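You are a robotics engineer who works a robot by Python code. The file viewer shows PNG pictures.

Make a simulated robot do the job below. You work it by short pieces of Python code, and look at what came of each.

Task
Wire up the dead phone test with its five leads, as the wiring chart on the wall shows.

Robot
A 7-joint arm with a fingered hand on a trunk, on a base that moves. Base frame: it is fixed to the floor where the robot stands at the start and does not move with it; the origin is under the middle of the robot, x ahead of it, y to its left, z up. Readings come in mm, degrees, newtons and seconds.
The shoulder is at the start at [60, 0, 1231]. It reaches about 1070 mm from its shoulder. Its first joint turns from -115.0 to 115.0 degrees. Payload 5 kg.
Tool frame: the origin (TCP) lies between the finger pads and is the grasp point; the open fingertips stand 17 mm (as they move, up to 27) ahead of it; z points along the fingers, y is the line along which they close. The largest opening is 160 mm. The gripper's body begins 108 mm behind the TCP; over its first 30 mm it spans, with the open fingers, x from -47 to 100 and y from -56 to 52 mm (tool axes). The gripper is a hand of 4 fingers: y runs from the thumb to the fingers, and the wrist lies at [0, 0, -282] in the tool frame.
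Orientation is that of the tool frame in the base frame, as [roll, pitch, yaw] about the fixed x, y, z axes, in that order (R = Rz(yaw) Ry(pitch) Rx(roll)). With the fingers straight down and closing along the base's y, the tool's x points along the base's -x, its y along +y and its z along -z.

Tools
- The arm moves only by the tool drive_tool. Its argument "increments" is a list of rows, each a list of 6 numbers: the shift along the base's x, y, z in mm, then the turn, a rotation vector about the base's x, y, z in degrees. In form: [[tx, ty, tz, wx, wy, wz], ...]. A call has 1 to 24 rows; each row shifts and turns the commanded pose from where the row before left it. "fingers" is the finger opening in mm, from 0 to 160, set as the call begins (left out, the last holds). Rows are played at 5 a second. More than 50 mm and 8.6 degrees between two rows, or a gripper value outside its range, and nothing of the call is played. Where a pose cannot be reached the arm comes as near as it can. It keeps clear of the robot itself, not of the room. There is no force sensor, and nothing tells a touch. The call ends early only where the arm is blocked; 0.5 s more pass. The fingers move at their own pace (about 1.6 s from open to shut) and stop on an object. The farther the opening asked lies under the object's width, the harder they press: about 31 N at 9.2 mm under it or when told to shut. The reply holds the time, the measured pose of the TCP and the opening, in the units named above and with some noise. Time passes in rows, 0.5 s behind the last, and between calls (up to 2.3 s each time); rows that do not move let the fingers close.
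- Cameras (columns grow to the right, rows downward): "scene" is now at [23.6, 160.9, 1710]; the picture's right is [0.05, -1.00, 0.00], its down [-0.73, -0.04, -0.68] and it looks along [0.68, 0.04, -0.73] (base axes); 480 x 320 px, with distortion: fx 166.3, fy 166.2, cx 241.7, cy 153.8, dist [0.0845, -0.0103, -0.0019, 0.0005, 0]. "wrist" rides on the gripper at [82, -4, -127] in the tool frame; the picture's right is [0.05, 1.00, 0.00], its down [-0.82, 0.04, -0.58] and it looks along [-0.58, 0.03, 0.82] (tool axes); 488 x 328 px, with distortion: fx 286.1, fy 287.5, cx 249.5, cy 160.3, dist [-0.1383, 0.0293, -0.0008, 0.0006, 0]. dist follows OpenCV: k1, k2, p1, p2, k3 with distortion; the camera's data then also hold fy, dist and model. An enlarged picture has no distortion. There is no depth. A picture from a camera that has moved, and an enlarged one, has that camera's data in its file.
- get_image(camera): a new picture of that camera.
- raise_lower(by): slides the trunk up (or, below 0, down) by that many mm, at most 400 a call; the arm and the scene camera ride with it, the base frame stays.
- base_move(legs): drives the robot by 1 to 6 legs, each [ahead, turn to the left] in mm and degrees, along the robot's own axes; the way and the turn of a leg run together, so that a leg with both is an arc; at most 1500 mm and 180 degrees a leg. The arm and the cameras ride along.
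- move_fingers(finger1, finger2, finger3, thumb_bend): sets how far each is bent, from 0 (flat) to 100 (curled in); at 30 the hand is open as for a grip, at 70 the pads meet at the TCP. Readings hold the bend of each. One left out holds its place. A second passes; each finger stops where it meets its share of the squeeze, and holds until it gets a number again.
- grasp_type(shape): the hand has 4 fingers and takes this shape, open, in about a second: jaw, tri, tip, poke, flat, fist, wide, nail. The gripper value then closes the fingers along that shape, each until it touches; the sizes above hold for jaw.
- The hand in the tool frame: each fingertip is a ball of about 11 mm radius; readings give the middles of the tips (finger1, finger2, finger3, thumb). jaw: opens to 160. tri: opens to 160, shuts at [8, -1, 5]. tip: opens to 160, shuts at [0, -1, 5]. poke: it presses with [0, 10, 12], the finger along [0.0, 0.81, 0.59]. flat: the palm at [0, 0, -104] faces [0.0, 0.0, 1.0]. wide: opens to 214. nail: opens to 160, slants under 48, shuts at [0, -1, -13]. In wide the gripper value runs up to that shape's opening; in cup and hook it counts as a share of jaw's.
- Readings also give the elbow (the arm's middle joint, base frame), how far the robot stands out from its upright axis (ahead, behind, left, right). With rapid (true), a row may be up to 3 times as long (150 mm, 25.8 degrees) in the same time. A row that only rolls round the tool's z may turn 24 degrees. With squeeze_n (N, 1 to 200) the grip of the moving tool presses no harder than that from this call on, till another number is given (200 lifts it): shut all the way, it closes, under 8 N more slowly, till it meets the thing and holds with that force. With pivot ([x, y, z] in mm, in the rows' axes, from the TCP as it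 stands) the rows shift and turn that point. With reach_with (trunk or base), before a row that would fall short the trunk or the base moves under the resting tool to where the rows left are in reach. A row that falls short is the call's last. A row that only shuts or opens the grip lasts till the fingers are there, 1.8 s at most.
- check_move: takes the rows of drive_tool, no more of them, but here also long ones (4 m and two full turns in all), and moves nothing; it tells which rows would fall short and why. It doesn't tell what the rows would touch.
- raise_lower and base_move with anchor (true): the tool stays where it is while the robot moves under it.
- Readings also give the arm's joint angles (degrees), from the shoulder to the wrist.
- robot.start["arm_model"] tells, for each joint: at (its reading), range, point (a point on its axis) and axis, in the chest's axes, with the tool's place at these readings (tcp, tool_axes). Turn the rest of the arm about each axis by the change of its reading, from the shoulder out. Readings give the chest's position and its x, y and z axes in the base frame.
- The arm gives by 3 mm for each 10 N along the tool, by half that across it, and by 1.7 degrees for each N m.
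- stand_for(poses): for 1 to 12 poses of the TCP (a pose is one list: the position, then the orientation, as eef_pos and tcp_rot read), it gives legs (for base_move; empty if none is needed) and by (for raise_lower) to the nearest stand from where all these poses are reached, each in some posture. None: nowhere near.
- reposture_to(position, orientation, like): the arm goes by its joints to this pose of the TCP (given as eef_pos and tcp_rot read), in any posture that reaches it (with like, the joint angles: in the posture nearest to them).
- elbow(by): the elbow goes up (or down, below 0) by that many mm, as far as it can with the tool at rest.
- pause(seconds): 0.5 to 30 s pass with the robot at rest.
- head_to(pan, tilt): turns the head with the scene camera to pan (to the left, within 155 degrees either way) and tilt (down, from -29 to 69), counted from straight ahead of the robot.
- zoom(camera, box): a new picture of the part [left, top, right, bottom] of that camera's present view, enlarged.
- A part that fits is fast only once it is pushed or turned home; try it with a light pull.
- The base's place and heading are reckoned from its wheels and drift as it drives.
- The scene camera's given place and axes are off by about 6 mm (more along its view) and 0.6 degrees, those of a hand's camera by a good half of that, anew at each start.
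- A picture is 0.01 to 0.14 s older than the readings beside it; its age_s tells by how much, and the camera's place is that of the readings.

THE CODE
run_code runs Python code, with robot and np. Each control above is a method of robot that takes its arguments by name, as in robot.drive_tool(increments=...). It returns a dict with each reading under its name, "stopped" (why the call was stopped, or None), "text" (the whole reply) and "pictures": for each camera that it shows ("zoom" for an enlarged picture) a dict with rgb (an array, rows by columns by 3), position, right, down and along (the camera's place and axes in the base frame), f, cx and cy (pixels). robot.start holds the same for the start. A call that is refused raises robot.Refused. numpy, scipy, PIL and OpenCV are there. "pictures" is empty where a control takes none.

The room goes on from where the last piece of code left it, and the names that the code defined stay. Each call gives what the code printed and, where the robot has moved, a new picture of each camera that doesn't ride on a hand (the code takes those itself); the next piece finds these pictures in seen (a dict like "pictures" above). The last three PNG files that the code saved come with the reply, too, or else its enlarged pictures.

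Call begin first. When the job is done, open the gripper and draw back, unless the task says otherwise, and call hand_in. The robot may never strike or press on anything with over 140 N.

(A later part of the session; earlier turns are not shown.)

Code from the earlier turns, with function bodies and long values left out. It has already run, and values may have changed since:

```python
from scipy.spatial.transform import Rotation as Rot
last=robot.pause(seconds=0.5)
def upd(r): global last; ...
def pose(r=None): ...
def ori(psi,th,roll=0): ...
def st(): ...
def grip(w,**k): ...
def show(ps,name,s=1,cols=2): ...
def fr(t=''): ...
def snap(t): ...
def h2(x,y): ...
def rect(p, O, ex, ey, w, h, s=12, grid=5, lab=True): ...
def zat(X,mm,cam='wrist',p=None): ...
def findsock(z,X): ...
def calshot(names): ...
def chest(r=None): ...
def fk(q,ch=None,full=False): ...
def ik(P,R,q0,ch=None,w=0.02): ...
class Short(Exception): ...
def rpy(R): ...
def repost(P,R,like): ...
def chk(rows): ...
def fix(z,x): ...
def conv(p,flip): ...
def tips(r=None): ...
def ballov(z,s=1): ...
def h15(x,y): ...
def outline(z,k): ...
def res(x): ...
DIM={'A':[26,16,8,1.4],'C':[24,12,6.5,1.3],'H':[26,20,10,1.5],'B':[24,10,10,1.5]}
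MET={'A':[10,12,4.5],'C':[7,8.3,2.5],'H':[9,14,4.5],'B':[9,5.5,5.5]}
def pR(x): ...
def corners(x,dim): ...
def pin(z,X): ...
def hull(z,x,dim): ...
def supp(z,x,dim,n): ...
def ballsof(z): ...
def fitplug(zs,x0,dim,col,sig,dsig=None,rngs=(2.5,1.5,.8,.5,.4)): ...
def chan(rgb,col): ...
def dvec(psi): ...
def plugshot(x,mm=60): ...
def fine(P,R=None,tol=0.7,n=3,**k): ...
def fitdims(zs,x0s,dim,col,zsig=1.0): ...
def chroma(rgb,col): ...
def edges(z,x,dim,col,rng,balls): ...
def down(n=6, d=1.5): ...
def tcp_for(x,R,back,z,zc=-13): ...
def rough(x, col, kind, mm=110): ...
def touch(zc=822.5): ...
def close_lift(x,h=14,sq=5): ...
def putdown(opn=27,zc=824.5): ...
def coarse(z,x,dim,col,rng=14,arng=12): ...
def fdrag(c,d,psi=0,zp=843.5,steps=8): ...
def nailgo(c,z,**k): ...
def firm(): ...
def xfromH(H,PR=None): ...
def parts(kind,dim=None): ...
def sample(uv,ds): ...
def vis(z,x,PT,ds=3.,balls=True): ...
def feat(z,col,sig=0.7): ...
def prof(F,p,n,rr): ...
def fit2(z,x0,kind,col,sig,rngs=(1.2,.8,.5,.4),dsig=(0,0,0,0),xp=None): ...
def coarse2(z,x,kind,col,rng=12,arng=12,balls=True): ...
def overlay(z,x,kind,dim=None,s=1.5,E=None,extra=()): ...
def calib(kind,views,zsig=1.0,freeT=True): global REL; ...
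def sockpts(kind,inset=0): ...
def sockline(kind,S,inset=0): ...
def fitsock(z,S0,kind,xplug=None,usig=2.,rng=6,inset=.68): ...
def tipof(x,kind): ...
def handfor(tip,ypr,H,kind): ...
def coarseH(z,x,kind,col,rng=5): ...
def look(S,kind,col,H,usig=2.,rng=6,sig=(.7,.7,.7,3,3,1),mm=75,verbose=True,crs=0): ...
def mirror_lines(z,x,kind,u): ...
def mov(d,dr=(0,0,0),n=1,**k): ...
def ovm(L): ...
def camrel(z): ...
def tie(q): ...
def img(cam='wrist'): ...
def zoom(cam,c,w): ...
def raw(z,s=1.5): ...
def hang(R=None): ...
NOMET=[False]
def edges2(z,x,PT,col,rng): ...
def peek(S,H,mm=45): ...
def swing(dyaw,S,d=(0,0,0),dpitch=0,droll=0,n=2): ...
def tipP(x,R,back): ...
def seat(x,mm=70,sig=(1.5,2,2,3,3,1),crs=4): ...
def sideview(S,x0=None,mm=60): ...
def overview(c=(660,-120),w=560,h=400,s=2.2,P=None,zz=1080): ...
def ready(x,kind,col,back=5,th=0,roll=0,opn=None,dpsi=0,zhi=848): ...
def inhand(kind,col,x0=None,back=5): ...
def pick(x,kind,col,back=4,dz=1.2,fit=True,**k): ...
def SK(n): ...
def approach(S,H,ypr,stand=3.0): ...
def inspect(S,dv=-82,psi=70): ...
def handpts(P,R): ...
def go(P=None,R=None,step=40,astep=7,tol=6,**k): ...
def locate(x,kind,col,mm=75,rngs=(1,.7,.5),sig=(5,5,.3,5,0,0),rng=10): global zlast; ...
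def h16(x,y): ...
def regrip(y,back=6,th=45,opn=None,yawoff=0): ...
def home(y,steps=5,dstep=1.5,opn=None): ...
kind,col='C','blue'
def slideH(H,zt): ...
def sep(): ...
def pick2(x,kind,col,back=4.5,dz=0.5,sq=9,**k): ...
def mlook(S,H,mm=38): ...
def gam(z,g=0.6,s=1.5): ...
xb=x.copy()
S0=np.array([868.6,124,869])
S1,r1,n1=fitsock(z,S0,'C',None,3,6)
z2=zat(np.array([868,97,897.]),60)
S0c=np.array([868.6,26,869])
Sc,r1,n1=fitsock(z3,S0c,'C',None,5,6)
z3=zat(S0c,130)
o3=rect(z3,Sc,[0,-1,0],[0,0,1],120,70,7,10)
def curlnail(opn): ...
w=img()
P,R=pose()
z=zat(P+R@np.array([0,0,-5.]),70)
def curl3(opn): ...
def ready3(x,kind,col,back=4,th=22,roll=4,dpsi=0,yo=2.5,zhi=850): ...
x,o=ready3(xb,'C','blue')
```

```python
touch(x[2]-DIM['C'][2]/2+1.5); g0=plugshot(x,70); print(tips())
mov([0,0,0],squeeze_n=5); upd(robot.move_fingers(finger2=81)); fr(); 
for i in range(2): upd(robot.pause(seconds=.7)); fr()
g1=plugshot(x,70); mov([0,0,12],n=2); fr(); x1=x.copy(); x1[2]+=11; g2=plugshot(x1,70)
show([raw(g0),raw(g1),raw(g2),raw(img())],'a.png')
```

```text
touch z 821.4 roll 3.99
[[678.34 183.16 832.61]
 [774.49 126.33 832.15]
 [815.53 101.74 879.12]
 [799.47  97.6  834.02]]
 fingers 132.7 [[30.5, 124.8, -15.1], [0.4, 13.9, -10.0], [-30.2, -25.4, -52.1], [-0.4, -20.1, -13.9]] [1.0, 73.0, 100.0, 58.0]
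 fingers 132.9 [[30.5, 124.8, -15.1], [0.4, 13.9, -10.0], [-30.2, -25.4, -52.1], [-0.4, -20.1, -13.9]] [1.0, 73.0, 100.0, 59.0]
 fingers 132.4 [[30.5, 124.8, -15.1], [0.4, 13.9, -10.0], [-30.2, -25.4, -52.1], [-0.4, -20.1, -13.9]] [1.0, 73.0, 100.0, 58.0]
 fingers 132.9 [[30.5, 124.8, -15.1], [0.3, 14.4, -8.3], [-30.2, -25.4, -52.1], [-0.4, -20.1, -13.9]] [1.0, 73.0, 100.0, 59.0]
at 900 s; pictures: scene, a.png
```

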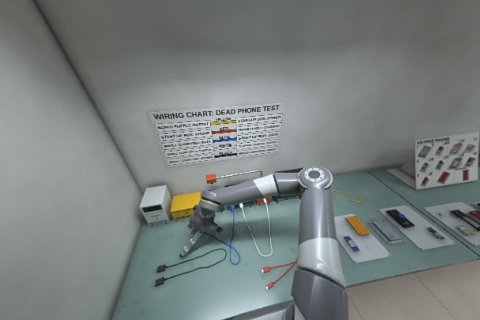

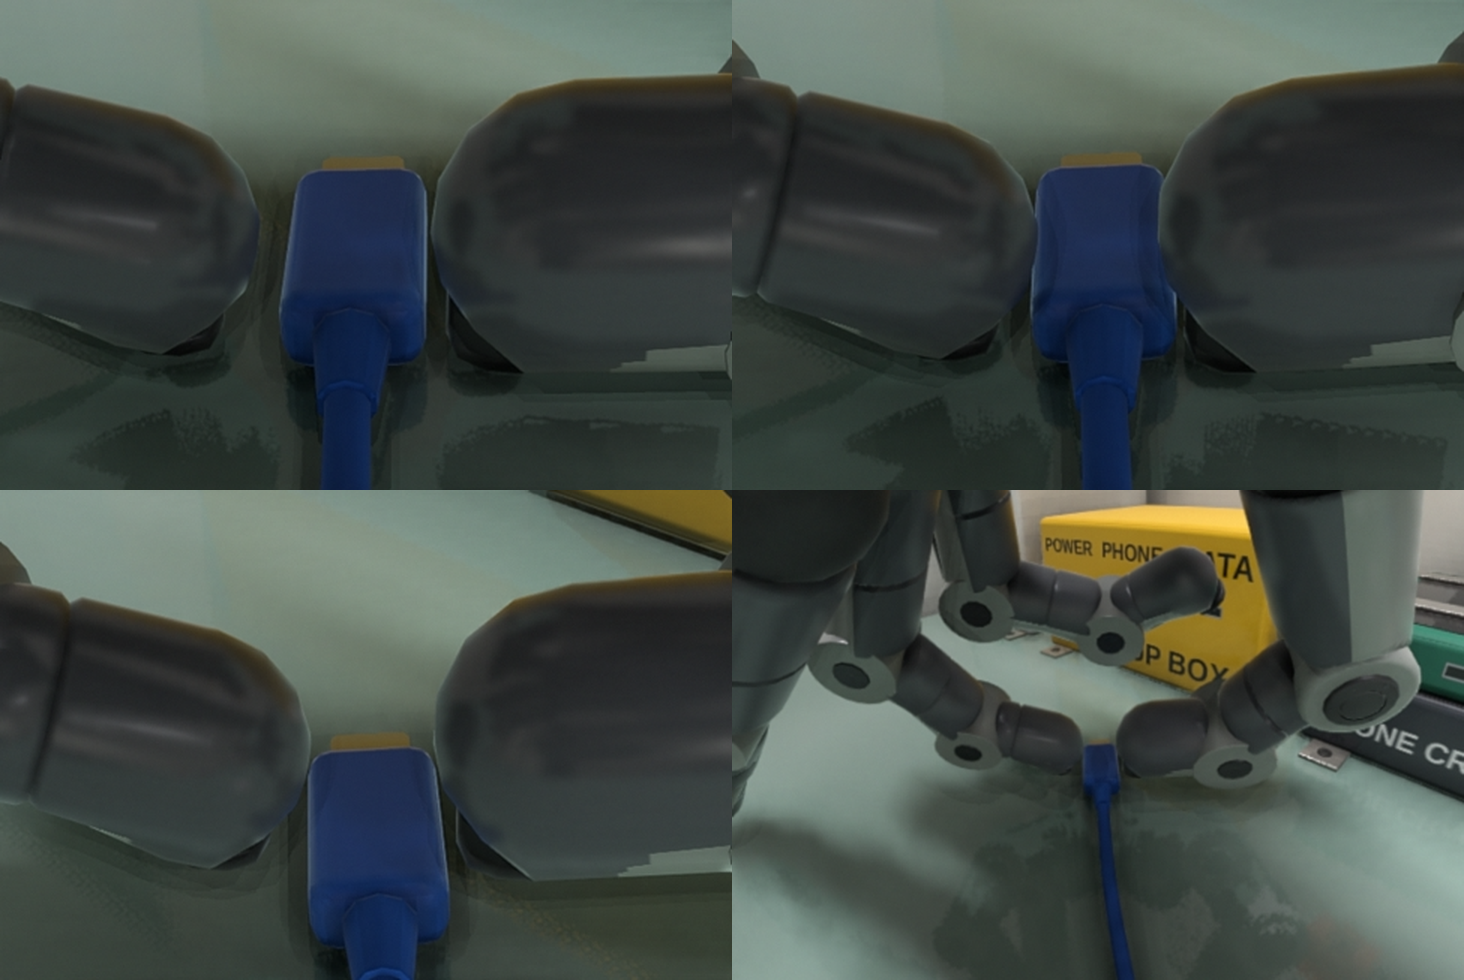

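```python
mov([0,0,25],n=2,squeeze_n=200); curl3(16)
x,o=ready3(x,'C','blue',yo=2.0); touch(x[2]-DIM['C'][2]/2+2.2); g0=plugshot(x,70); print(tips())
mov([0,0,0],squeeze_n=20); upd(robot.move_fingers(finger2=81)); fr(); 
for i in range(1): upd(robot.pause(seconds=.7)); fr()
g1=plugshot(x,70); mov([0,0,12],n=2); fr(); x1=x.copy(); x1[2]+=11; g2=plugshot(x1,70)
show([raw(g0),raw(g1),raw(g2),raw(img())],'a.png')
```

```text
curl fingers 130.6 [[30.0, 122.0, -12.0], [-0.1, 18.2, -12.9], [-29.4, -25.6, -53.6], [0.2, -20.1, -13.7]] [3.0, 71.0, 100.0, 58.0]
loc [785.29 107.77 825.68  47.15   0.     0.  ] 0.036018636557899164
loc [785.94 108.08 826.27  47.34   0.     0.  ] 0.05300459123541991 off [ 0.06 -0.45]
touch z 823.7 roll 4.08
[[678.02 176.63 832.36]
 [773.67 126.51 836.98]
 [816.59 103.56 882.41]
 [802.31 100.23 835.15]]
 fingers 132.4 [[30.0, 122.0, -12.0], [0.2, 8.5, -5.7], [-29.4, -25.6, -53.6], [-0.1, -21.8, -13.0]] [3.0, 74.0, 100.0, 58.0]
 fingers 132.3 [[30.0, 120.9, -10.9], [0.8, 6.6, -4.8], [-29.4, -25.6, -53.6], [0.0, -23.9, -13.1]] [4.0, 74.0, 100.0, 58.0]
 fingers 130.0 [[30.0, 119.4, -10.6], [-0.7, 3.8, -5.2], [-29.4, -25.6, -53.6], [-0.2, -22.1, -13.5]] [5.0, 75.0, 100.0, 57.0]
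at 920 s; pictures: scene, a.png
```

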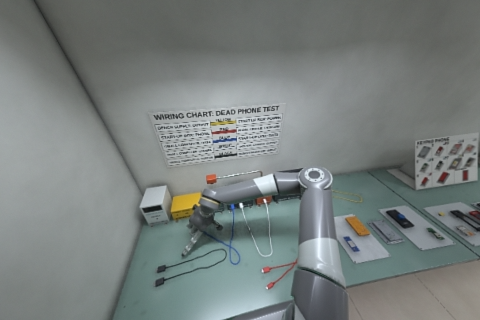

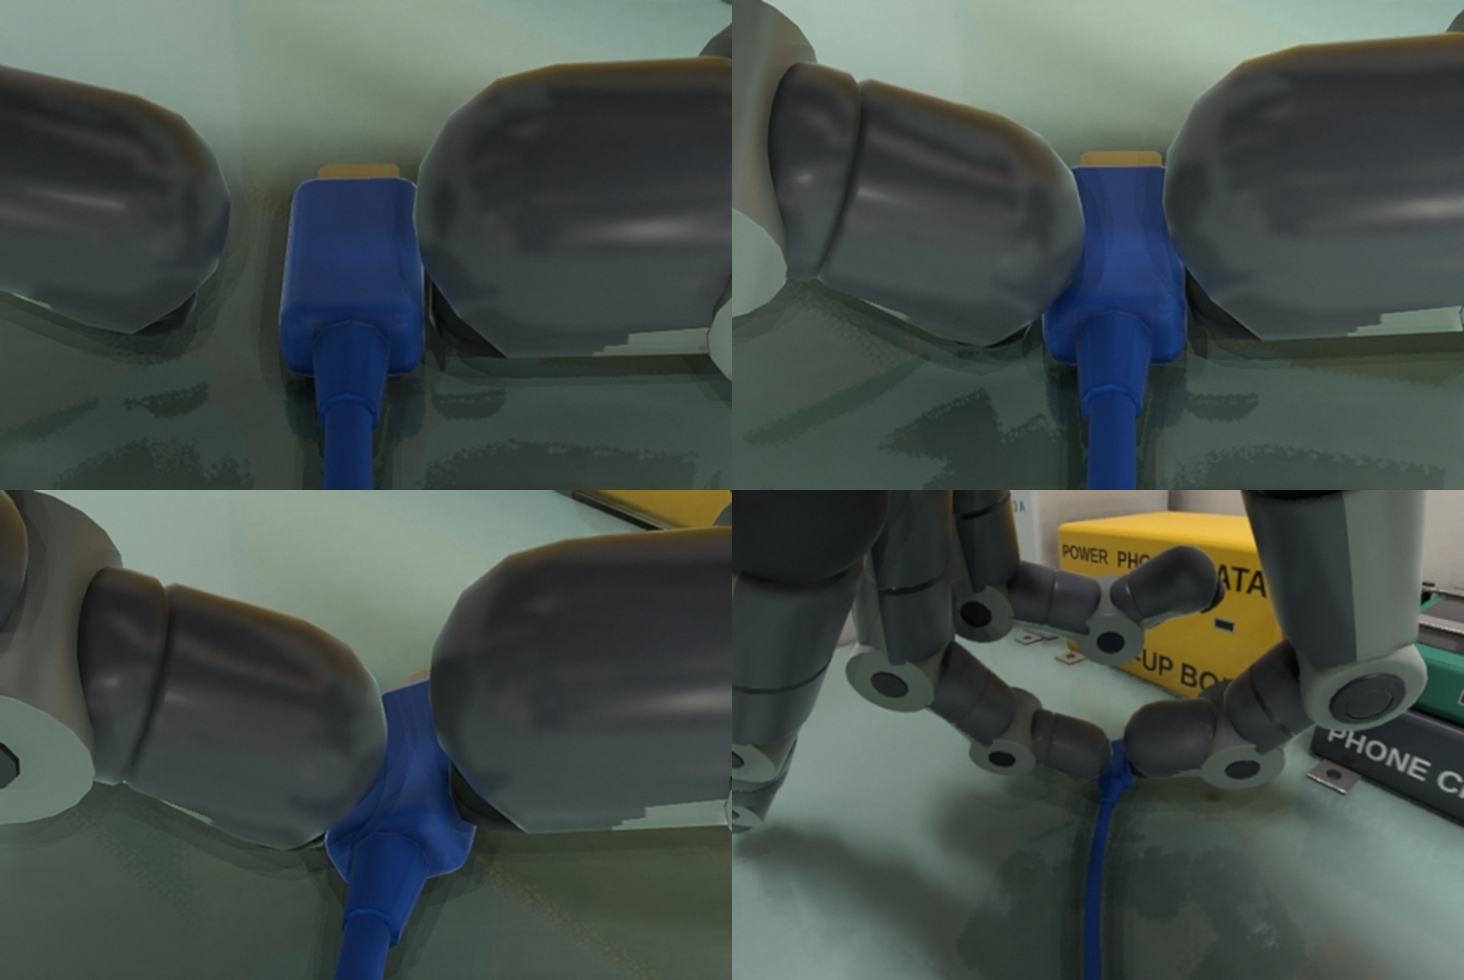

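```python
mov([0,0,-10],n=3); upd(robot.move_fingers(finger2=70)); fr(); mov([0,0,35],n=3,squeeze_n=200); curl3(16)
x,rms,o=locate(x,'C','blue',rng=12); print(x,rms)
x,o=ready3(x,'C','blue',yo=1.5,roll=5); touch(x[2]-DIM['C'][2]/2+1.8); g0=plugshot(x,70); print(tips())
mov([0,0,0],squeeze_n=14); upd(robot.move_fingers(finger2=89)); fr(); 
for i in range(1): upd(robot.pause(seconds=.7)); fr()
g1=plugshot(x,70); mov([0,0,12],n=2); fr(); x1=x.copy(); x1[2]+=11; g2=plugshot(x1,70)
show([raw(g0),raw(g1),raw(g2),raw(img())],'a.png')
```

```text
fingers 127.9 [[29.9, 117.3, -9.2], [0.1, 7.6, -3.0], [-29.4, -25.6, -53.6], [-0.2, -22.1, -13.5]] [8.0, 73.0, 100.0, 52.0]
curl fingers 131.8 [[29.5, 123.1, -12.9], [0.0, 18.1, -12.5], [-29.8, -25.3, -52.8], [-0.5, -19.9, -14.0]] [2.0, 71.0, 100.0, 59.0]
[790.71 105.81 823.95  42.37   0.     0.  ] 0.03917390744764461
loc [788.9  106.8  825.58  41.97   0.     0.  ] 0.035613308315684336
loc [790.44 106.77 826.09  42.07   0.     0.  ] 0.06092299882065086 off [0.71 0.28]
touch z 822.3 roll 4.82
[[688.98 184.   833.44]
 [779.87 123.73 835.35]
 [820.67  96.74 880.11]
 [805.35  95.34 833.13]]
 fingers 133.2 [[29.5, 123.1, -12.9], [-0.3, 8.9, -14.0], [-29.8, -25.3, -52.8], [-0.3, -23.1, -13.8]] [2.0, 75.0, 100.0, 58.0]
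 fingers 132.9 [[29.5, 123.1, -12.9], [0.3, 8.8, -14.4], [-29.8, -25.3, -52.8], [-0.3, -23.1, -13.8]] [2.0, 75.0, 100.0, 58.0]
 fingers 133.8 [[29.5, 123.1, -12.9], [0.4, 7.8, -15.5], [-29.8, -25.3, -52.8], [0.0, -23.2, -13.2]] [2.0, 76.0, 100.0, 58.0]
at 942 s; pictures: scene, a.png
```

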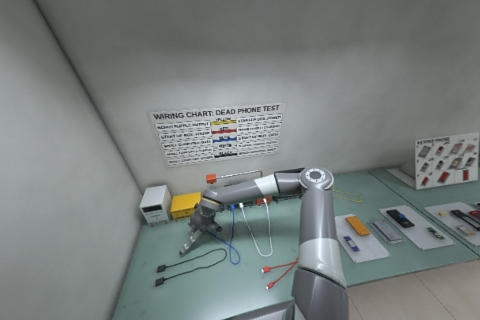

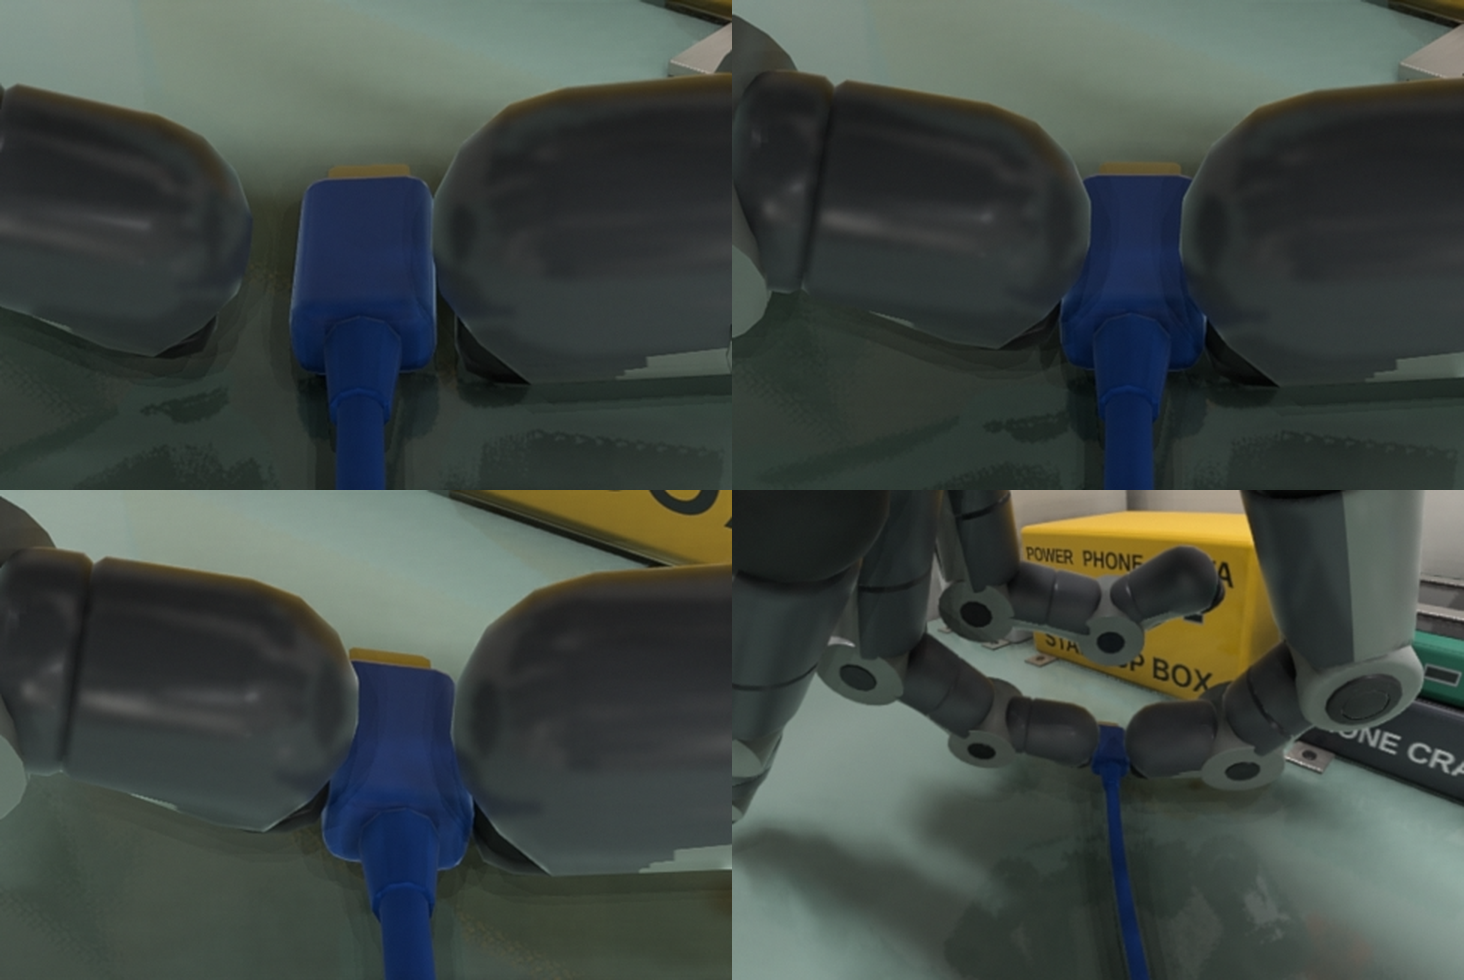

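```python
def inhand3(x0,sig=(2,2,2,5,5,5),crs=True):
    z=zat(x0[:3]+pR(x0)[:,0]*12,60); best=None
    for dy in ((-3,-1.5,0,1.5) if crs else (0,)):
        for dz in ((-1.5,0,1.5) if crs else (0,)):
            y=x0.copy(); y[:3]+=pR(x0)[:,1]*dy+[0,0,dz]
            y,_,rms,E=fit2(z,y,kind,col,list(sig),rngs=(1.5,1,.6,.4)); n=sum(len(e[0]) for e in E); s_=rms/np.sqrt(n+1)
            if best is None or s_<best[0]: best=(s_,y,rms,E)
    _,xh,rms,E=best; P,R=z['pose']
    H=(R.T@(xh[:3]-P),R.T@pR(xh)); e=Rot.from_matrix(np.diag([-1,1,-1.])@H[1]).as_euler('ZYX',degrees=True)
    print('in hand rear',H[0],'tip',H[0]+H[1][:,0]*(DIM[kind][0]+MET[kind][0]),'ypr',e*[1,-1,1],'world',xh,'rms %.3f'%rms,sep())
    return xh,H,overlay(z,xh,kind,E=E)
x1=x.copy(); x1[2]+=12; x1[:3]+=dvec(x[3]-90)*4; x1[5]=6; x1[3]+=2
xh,H,o1=inhand3(x1); ims=[o1]
for i in range(2):
    upd(robot.pause(seconds=3)); xh,H,o1=inhand3(xfromH(H),crs=False); ims.append(o1)
show(ims,'a.png')
```

```text
in hand rear [ 6.65 -6.49 -4.6 ] tip [-23.01  -4.9    7.24] ypr [  3.06 -21.73   8.39] world [791.12 102.81 836.8   44.66   0.66  12.05] rms 0.010 sep 31.0 dz 2.3
in hand rear [ 6.64 -6.32 -4.1 ] tip [-23.05  -4.04   7.53] ypr [  4.4  -21.34  11.98] world [791.13 103.09 835.96  45.88   1.12  15.12] rms 0.016 sep 30.3 dz 2.4
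in hand rear [ 6.56 -6.39 -3.83] tip [-23.14  -3.9    7.75] ypr [  4.8  -21.23  13.89] world [791.3  103.17 835.73  46.25   1.25  16.88] rms 0.022 sep 30.3 dz 2.4
at 948 s; pictures: scene, a.png
```

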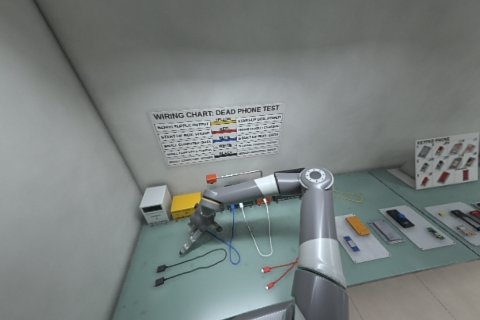

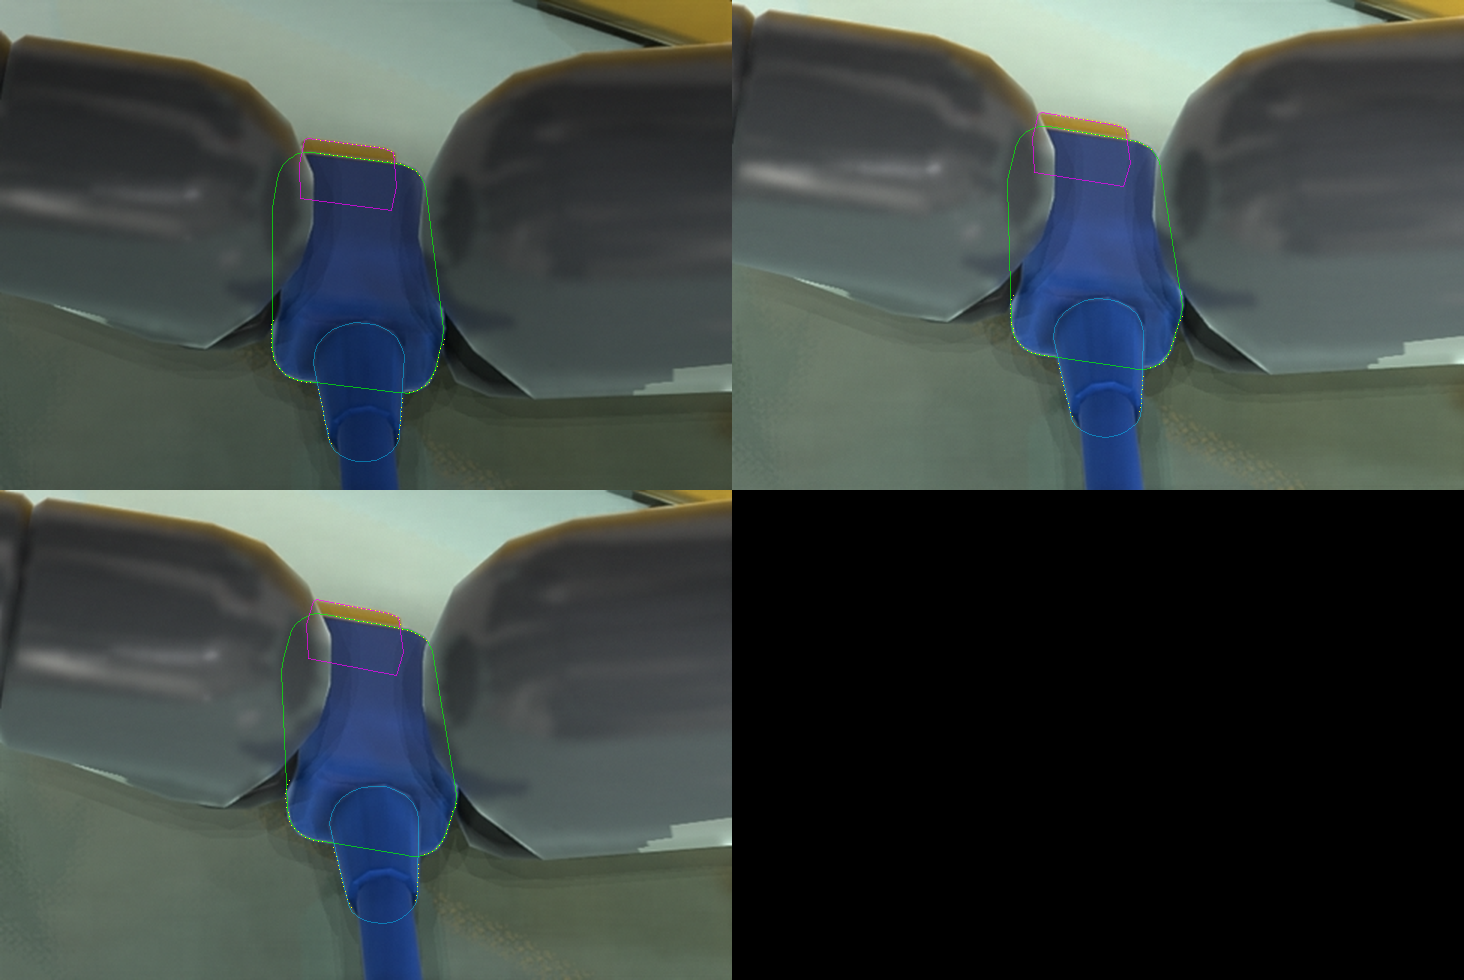

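```python
ims=[]
for b in (84,):
    upd(robot.move_fingers(finger2=b)); fr(); xh,H,o1=inhand3(xfromH(H),crs=False); ims.append(o1)
for i in range(2):
    upd(robot.pause(seconds=2)); xh,H,o1=inhand3(xfromH(H),crs=False); ims.append(o1)
show(ims,'a.png')
```

```text
fingers 133.6 [[29.5, 123.1, -12.9], [0.2, 7.1, -11.8], [-29.8, -25.3, -52.8], [-0.1, -22.5, -13.1]] [2.0, 75.0, 100.0, 57.0]
in hand rear [ 6.73 -7.11 -2.72] tip [-22.88  -6.49   9.32] ypr [  1.2  -22.12   4.17] world [791.91 102.87 834.58  42.97   0.15   8.53] rms 0.028 sep 29.6 dz -1.3
in hand rear [ 10.31  -7.08 -10.6 ] tip [-17.91  -6.85   4.45] ypr [  0.47 -28.06  -1.72] world [787.54  98.33 840.5   42.77  -5.83   2.94] rms 0.078 sep 30.1 dz -1.5
in hand rear [ 10.9   -7.09 -11.27] tip [-17.27  -6.86   3.85] ypr [  0.46 -28.22  -2.1 ] world [786.97  97.77 840.9   42.78  -5.98   2.57] rms 0.042 sep 28.7 dz -1.0
at 954 s; pictures: scene, a.png
```

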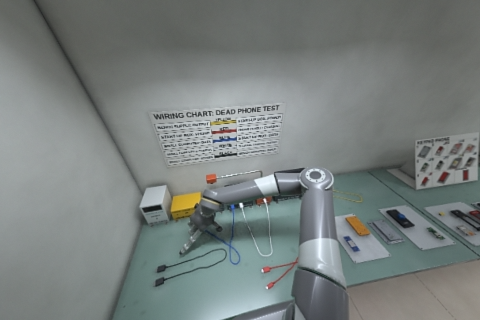

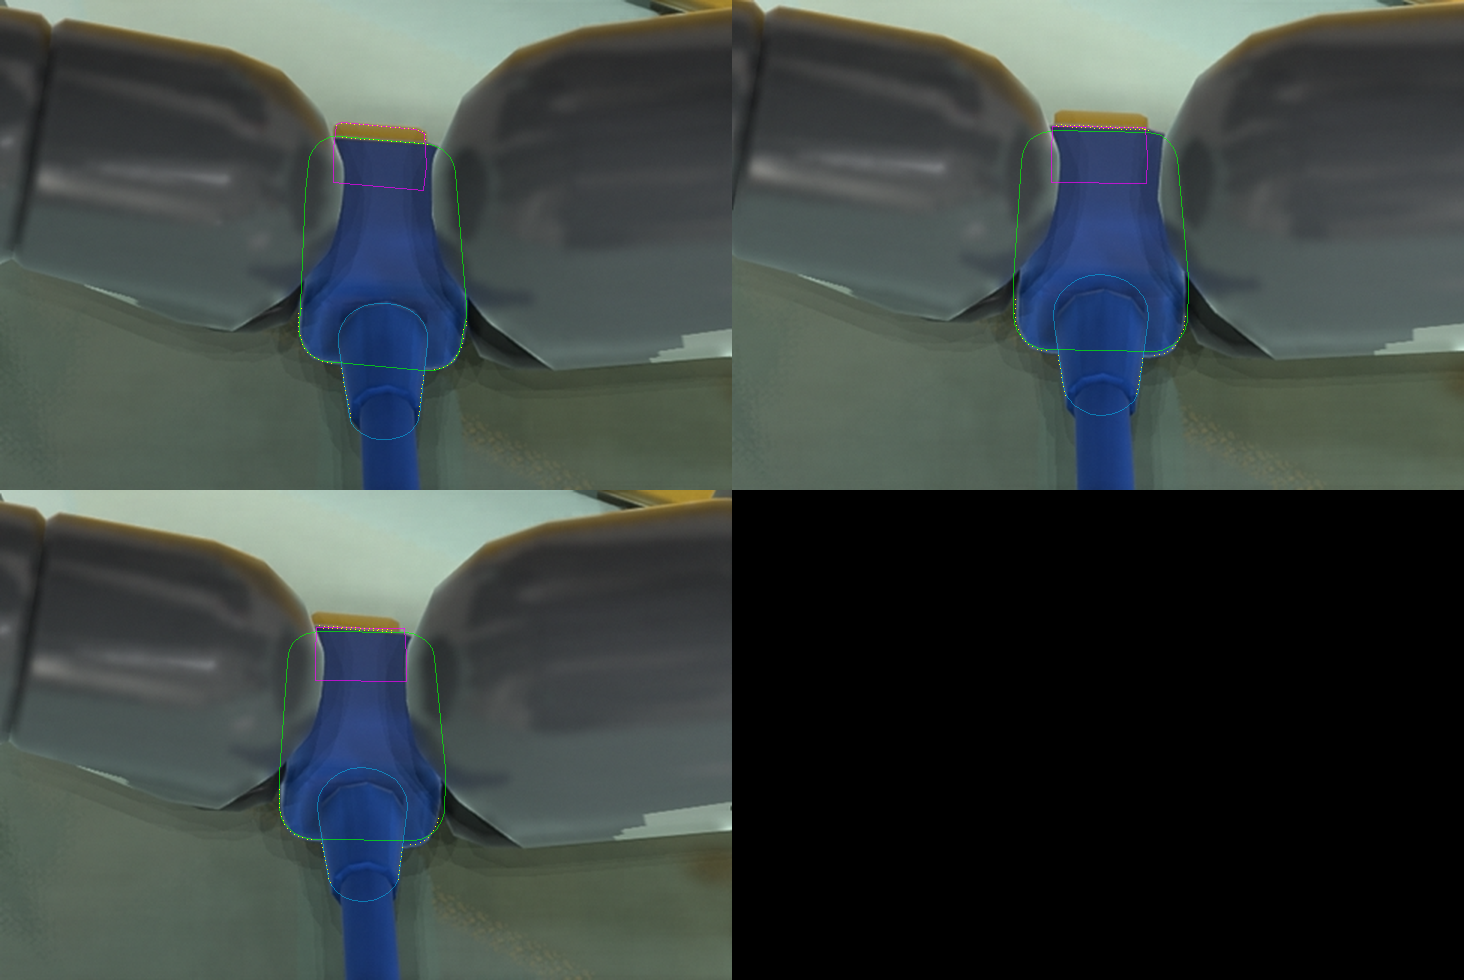

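```python
def mkH(rear,ypr): return (np.array(rear,float),np.diag([-1,1,-1.])@Rot.from_euler('ZYX',np.array(ypr)*[1,-1,1],degrees=True).as_matrix())
H=mkH([6.7,-7.2,-2.3],[0.8,-22,1.5]); xh,H,o1=inhand3(xfromH(H),sig=(1,1,1,2,1.5,3),crs=True)
S=np.array([868.5,123.8,868.3])
P,R=handfor([815,118,866],[20,0,0],H,kind); go(P,R,step=10,astep=4)
P,R=handfor(S-[25,0,0],[0,1,0],H,kind); go(P,R,step=10,astep=4)
xh,H,o2=inhand3(xfromH(H),sig=(1,1,1,2,1.5,3),crs=True); show([o1,o2,raw(img())],'a.png')
```

```text
in hand rear [ 6.93 -7.24 -3.14] tip [-22.67  -6.26   8.91] ypr [  1.9  -22.15   4.58] world [791.75 102.53 834.88  43.61   0.17   8.68] rms 0.012 sep 28.7 dz -1.0
in hand rear [ 6.92 -7.31 -3.51] tip [-22.68  -7.     8.59] ypr [  0.61 -22.24  -2.21] world [811.74 123.96 869.48  -1.45   0.87  -6.13] rms 0.037 sep 30.7 dz -1.5
at 961 s; pictures: scene, a.png
```

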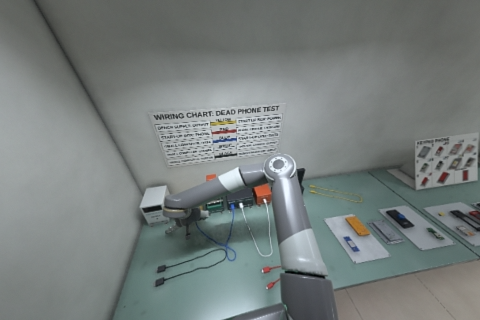

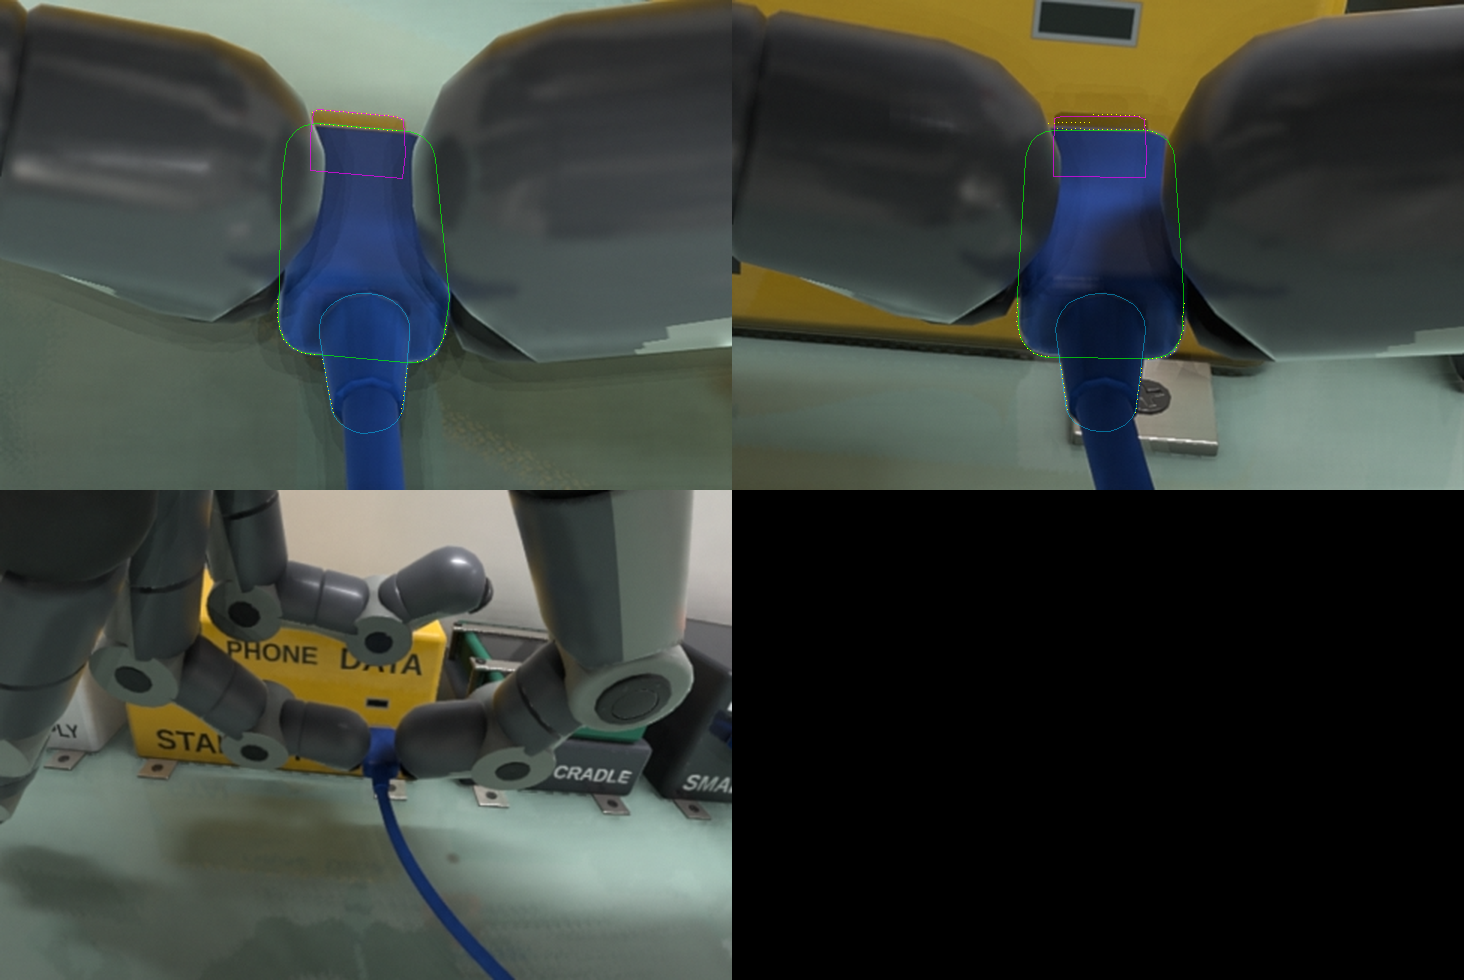

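```python
def look3(S,H,crs=False):
    xh,H,o=inhand3(xfromH(H),sig=(1,1,1,2,1.5,3),crs=crs)
    S2,z2,oo=mlook(S,H,34); return S2,H,[o,oo[0],gam(z2)]
P,R=handfor(S-[10,0,0],[0,1,0],H,kind); go(P,R,step=6,astep=3)
S,H,o=look3(S,H); show(o,'a.png')
```

```text
in hand rear [ 9.92 -7.15 -9.46] tip [-18.41  -6.35   5.33] ypr [  1.63 -27.55   1.44] world [822.15 124.41 870.64   1.21  -4.38   2.92] rms 0.062 sep 30.7 dz -1.5
TCP [835.05 131.65 866.1 ] hand [-1.3 23.1  2.3] sock [868.52 123.66 866.13] 144 tip-sock (fixed H) [-14.49   1.42   2.06] ypr [ 1.21 -4.38  2.92] f3 [841.53 104.1  925.39]
at 966 s; pictures: scene, a.png
```

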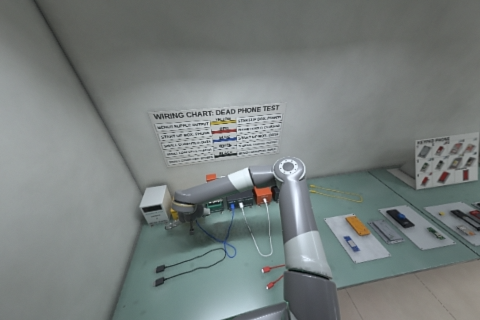

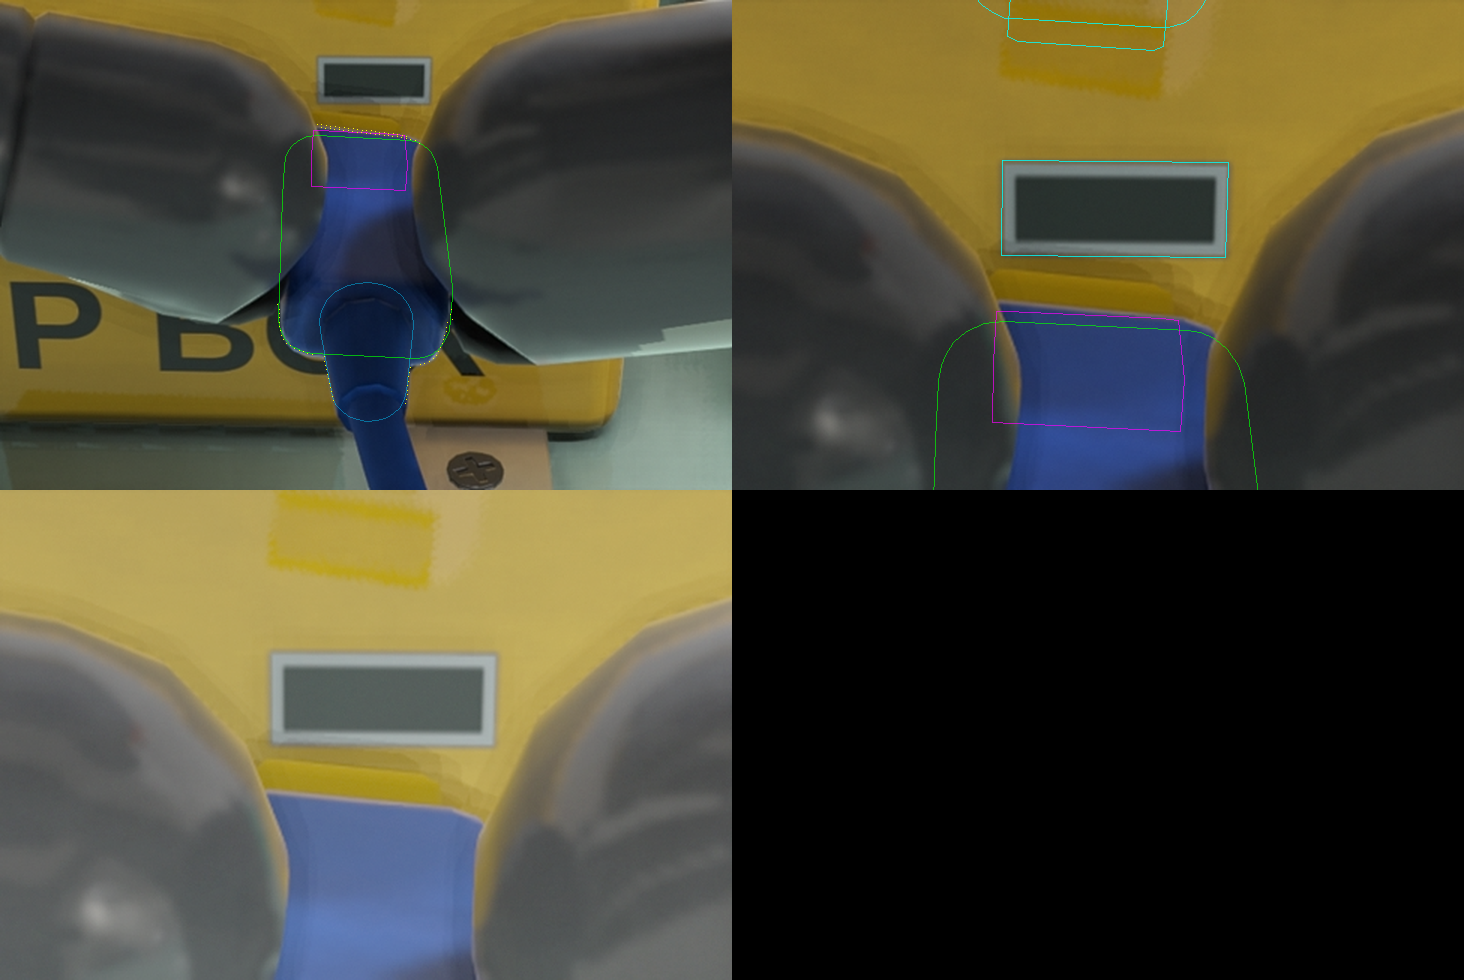

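```python
def body3(H,mm=60):
    x0=xfromH(H); z=zat(x0[:3]+pR(x0)[:,0]*12,mm); x0=xfromH(H,z['pose']); NOMET[0]=True
    try: xh,_,rms,E=fit2(z,x0,kind,col,[.3,1,1,2,.5,4],rngs=(1.0,.6,.4))
    finally: NOMET[0]=False
    P,R=z['pose']; H=(R.T@(xh[:3]-P),R.T@pR(xh)); e=Rot.from_matrix(np.diag([-1,1,-1.])@H[1]).as_euler('ZYX',degrees=True)
    print('t',last['t'],'rear',H[0],'tip',H[0]+H[1][:,0]*(DIM[kind][0]+MET[kind][0]),'ypr',e*[1,-1,1],'world',xh[3:],'rms %.3f'%rms,last['fingertips'][1][1:],last['fingertips'][3][1:])
    return H,overlay(z,xh,kind,E=E)
H0=mkH([6.9,-7.25,-3.3],[1.5,-22.2,2.5]); ims=[]
for i in range(6):
    H,o=body3(H0); ims.append(o); upd(robot.pause(seconds=.5))
show(ims[::2]+ims[-1:],'a.png')
```

```text
t 964.8 rear [ 7.22 -7.37 -3.84] tip [-22.57  -6.98   7.78] ypr [  0.75 -21.3    2.35] world [0.23 1.84 4.17] rms 0.033 [7.1, -11.8] [-23.6, -13.3]
t 970.5 rear [ 7.16 -7.33 -3.45] tip [-22.66  -6.51   8.08] ypr [  1.57 -21.14   4.08] world [1.   2.02 5.58] rms 0.023 [7.1, -11.8] [-21.7, -12.8]
t 972.0 rear [ 7.08 -7.28 -3.1 ] tip [-22.78  -6.5    8.32] ypr [  1.49 -20.92   3.55] world [0.92 2.24 5.08] rms 0.029 [7.1, -11.8] [-22.2, -13.1]
t 973.6 rear [ 7.11 -7.3  -3.05] tip [-22.72  -6.52   8.44] ypr [  1.49 -21.06   4.14] world [0.92 2.1  5.67] rms 0.035 [7.1, -11.8] [-22.2, -13.1]
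t 975.1 rear [ 7.08 -7.37 -2.93] tip [-22.75  -6.6    8.57] ypr [  1.47 -21.09   4.46] world [0.9  2.07 6.  ] rms 0.040 [7.1, -11.8] [-22.2, -13.1]
t 976.6 rear [ 7.02 -7.48 -3.07] tip [-22.78  -6.74   8.49] ypr [  1.44 -21.21   4.83] world [0.87 1.95 6.39] rms 0.024 [7.1, -11.8] [-22.2, -13.1]
at 978 s; pictures: scene, a.png
```

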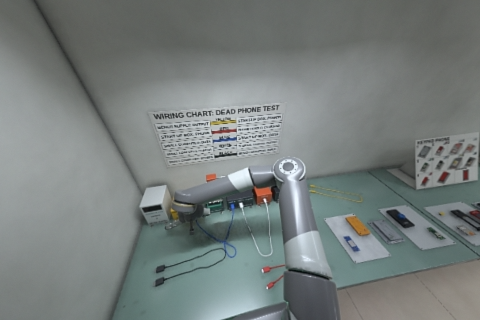

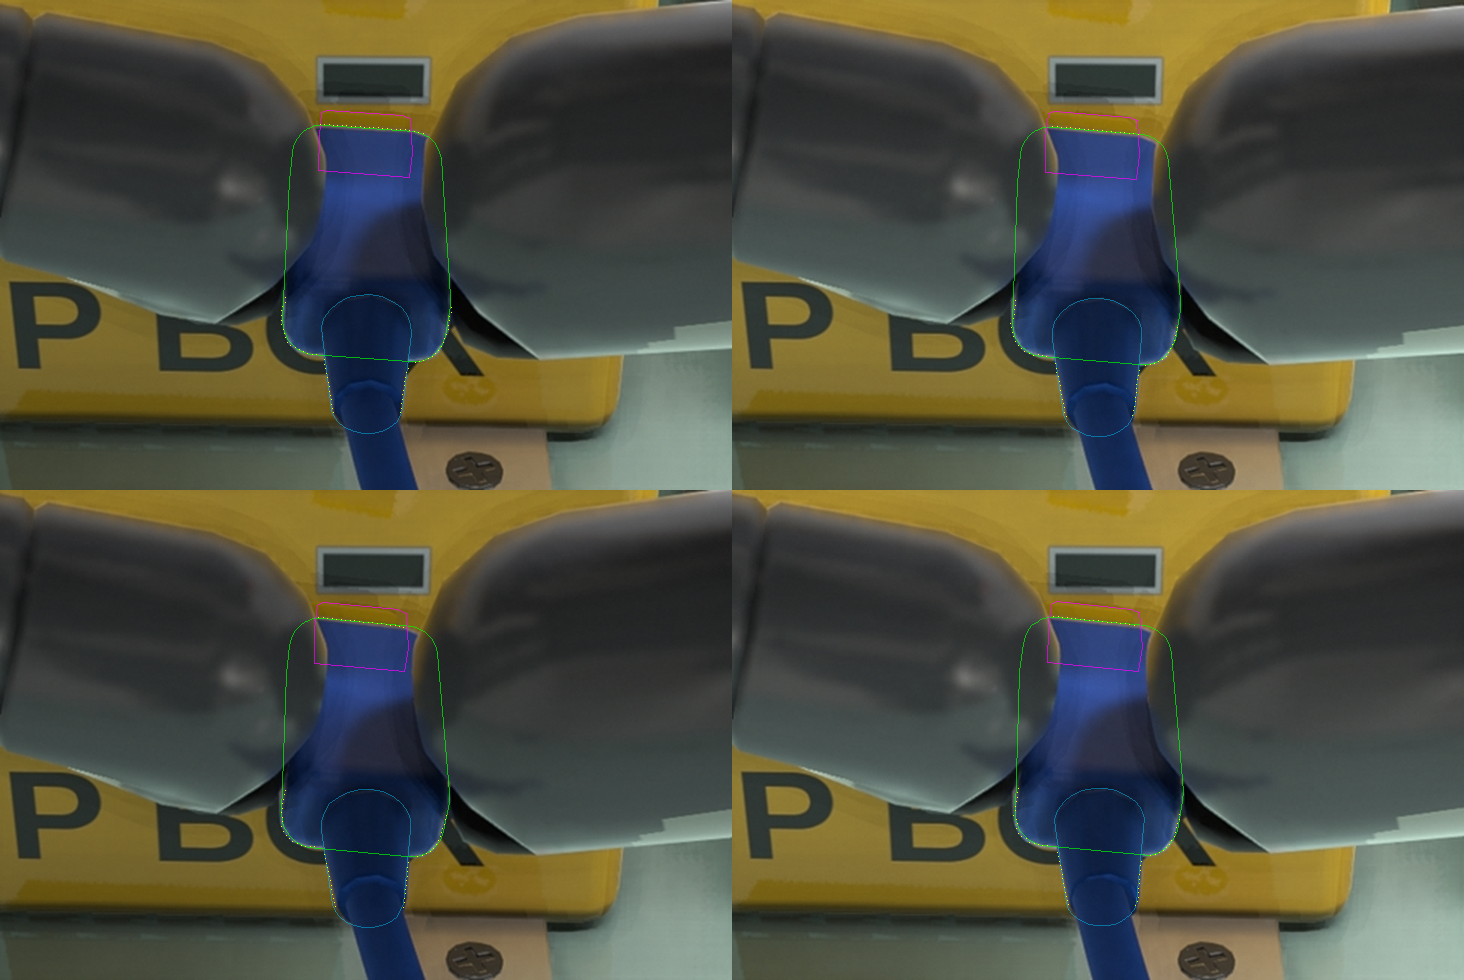

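```python
S,z2,oo=mlook(S,H,34); t=tipof(xfromH(H),kind)
swing(-0.8,t,d=S-t-[3.2,0,0],droll=-5.5,dpitch=-1,n=3)
H,o=body3(H); S,z2,oo=mlook(S,H,34); show([o,oo[0],gam(z2),raw(img())],'a.png')
```

```text
TCP [835.05 131.33 866.  ] hand [-1.3 23.1  2.3] sock [868.57 123.32 865.97] 141 tip-sock (fixed H) [-9.28  1.08  0.91] ypr [0.87 1.95 6.39] f3 [841.53 103.78 925.29]
t 983.4 rear [ 7.07 -7.31 -3.13] tip [-22.81  -6.52   8.24] ypr [  1.52 -20.82   4.02] world [0.32 1.23 0.57] rms 0.020 [7.1, -11.8] [-22.2, -13.1]
TCP [838.68 131.18 866.2 ] hand [ 0.  22.1 -3.1] sock [865.93 124.   867.89] 90 tip-sock (fixed H) [-3.15  0.22 -0.4 ] ypr [0.32 1.23 0.57] f3 [845.94 108.77 927.53]
at 986 s; pictures: scene, a.png
```

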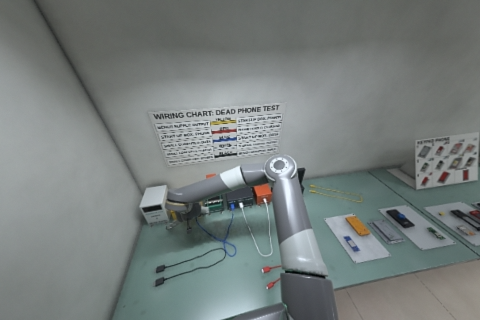

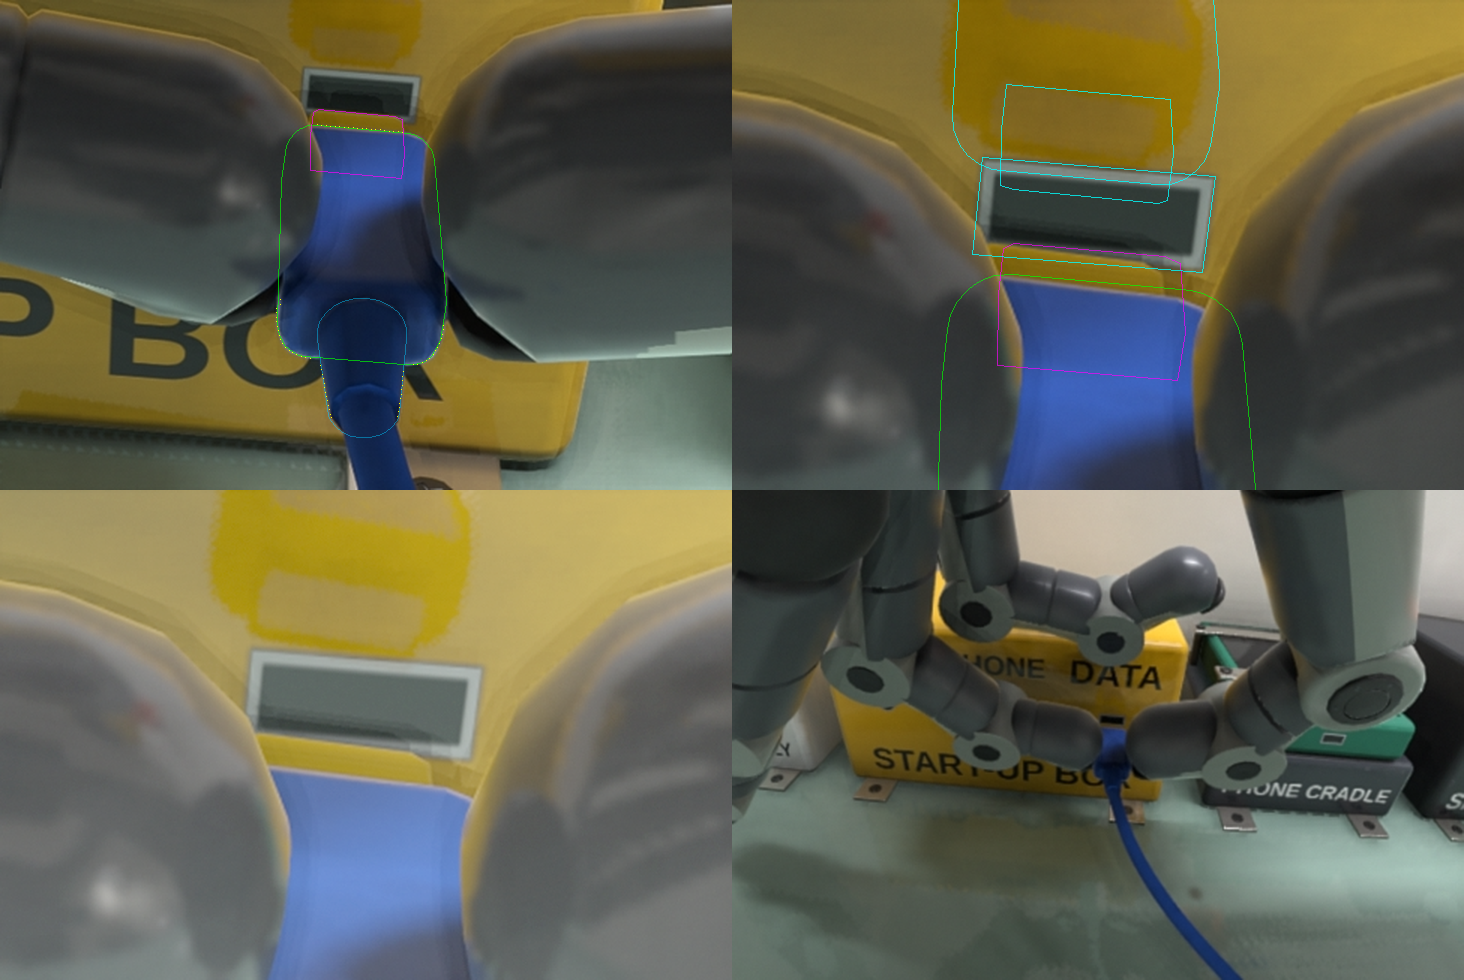

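```python
S=np.array([868.2,123.5,867.0]); t=tipof(xfromH(H),kind)
swing(0,t,d=[3.4,-0.9,-0.1],droll=-1.5,n=2)
z2=zat(S-[2,0,0],30); print(pose()[0],hang(),sep()); show([gam(z2,s=2.5)],'a.png')
```

```text
[843.27 129.76 865.1 ] [ 0.6 22.4 -4.7] sep 29.3 dz -1.3
at 989 s; pictures: scene, a.png
```

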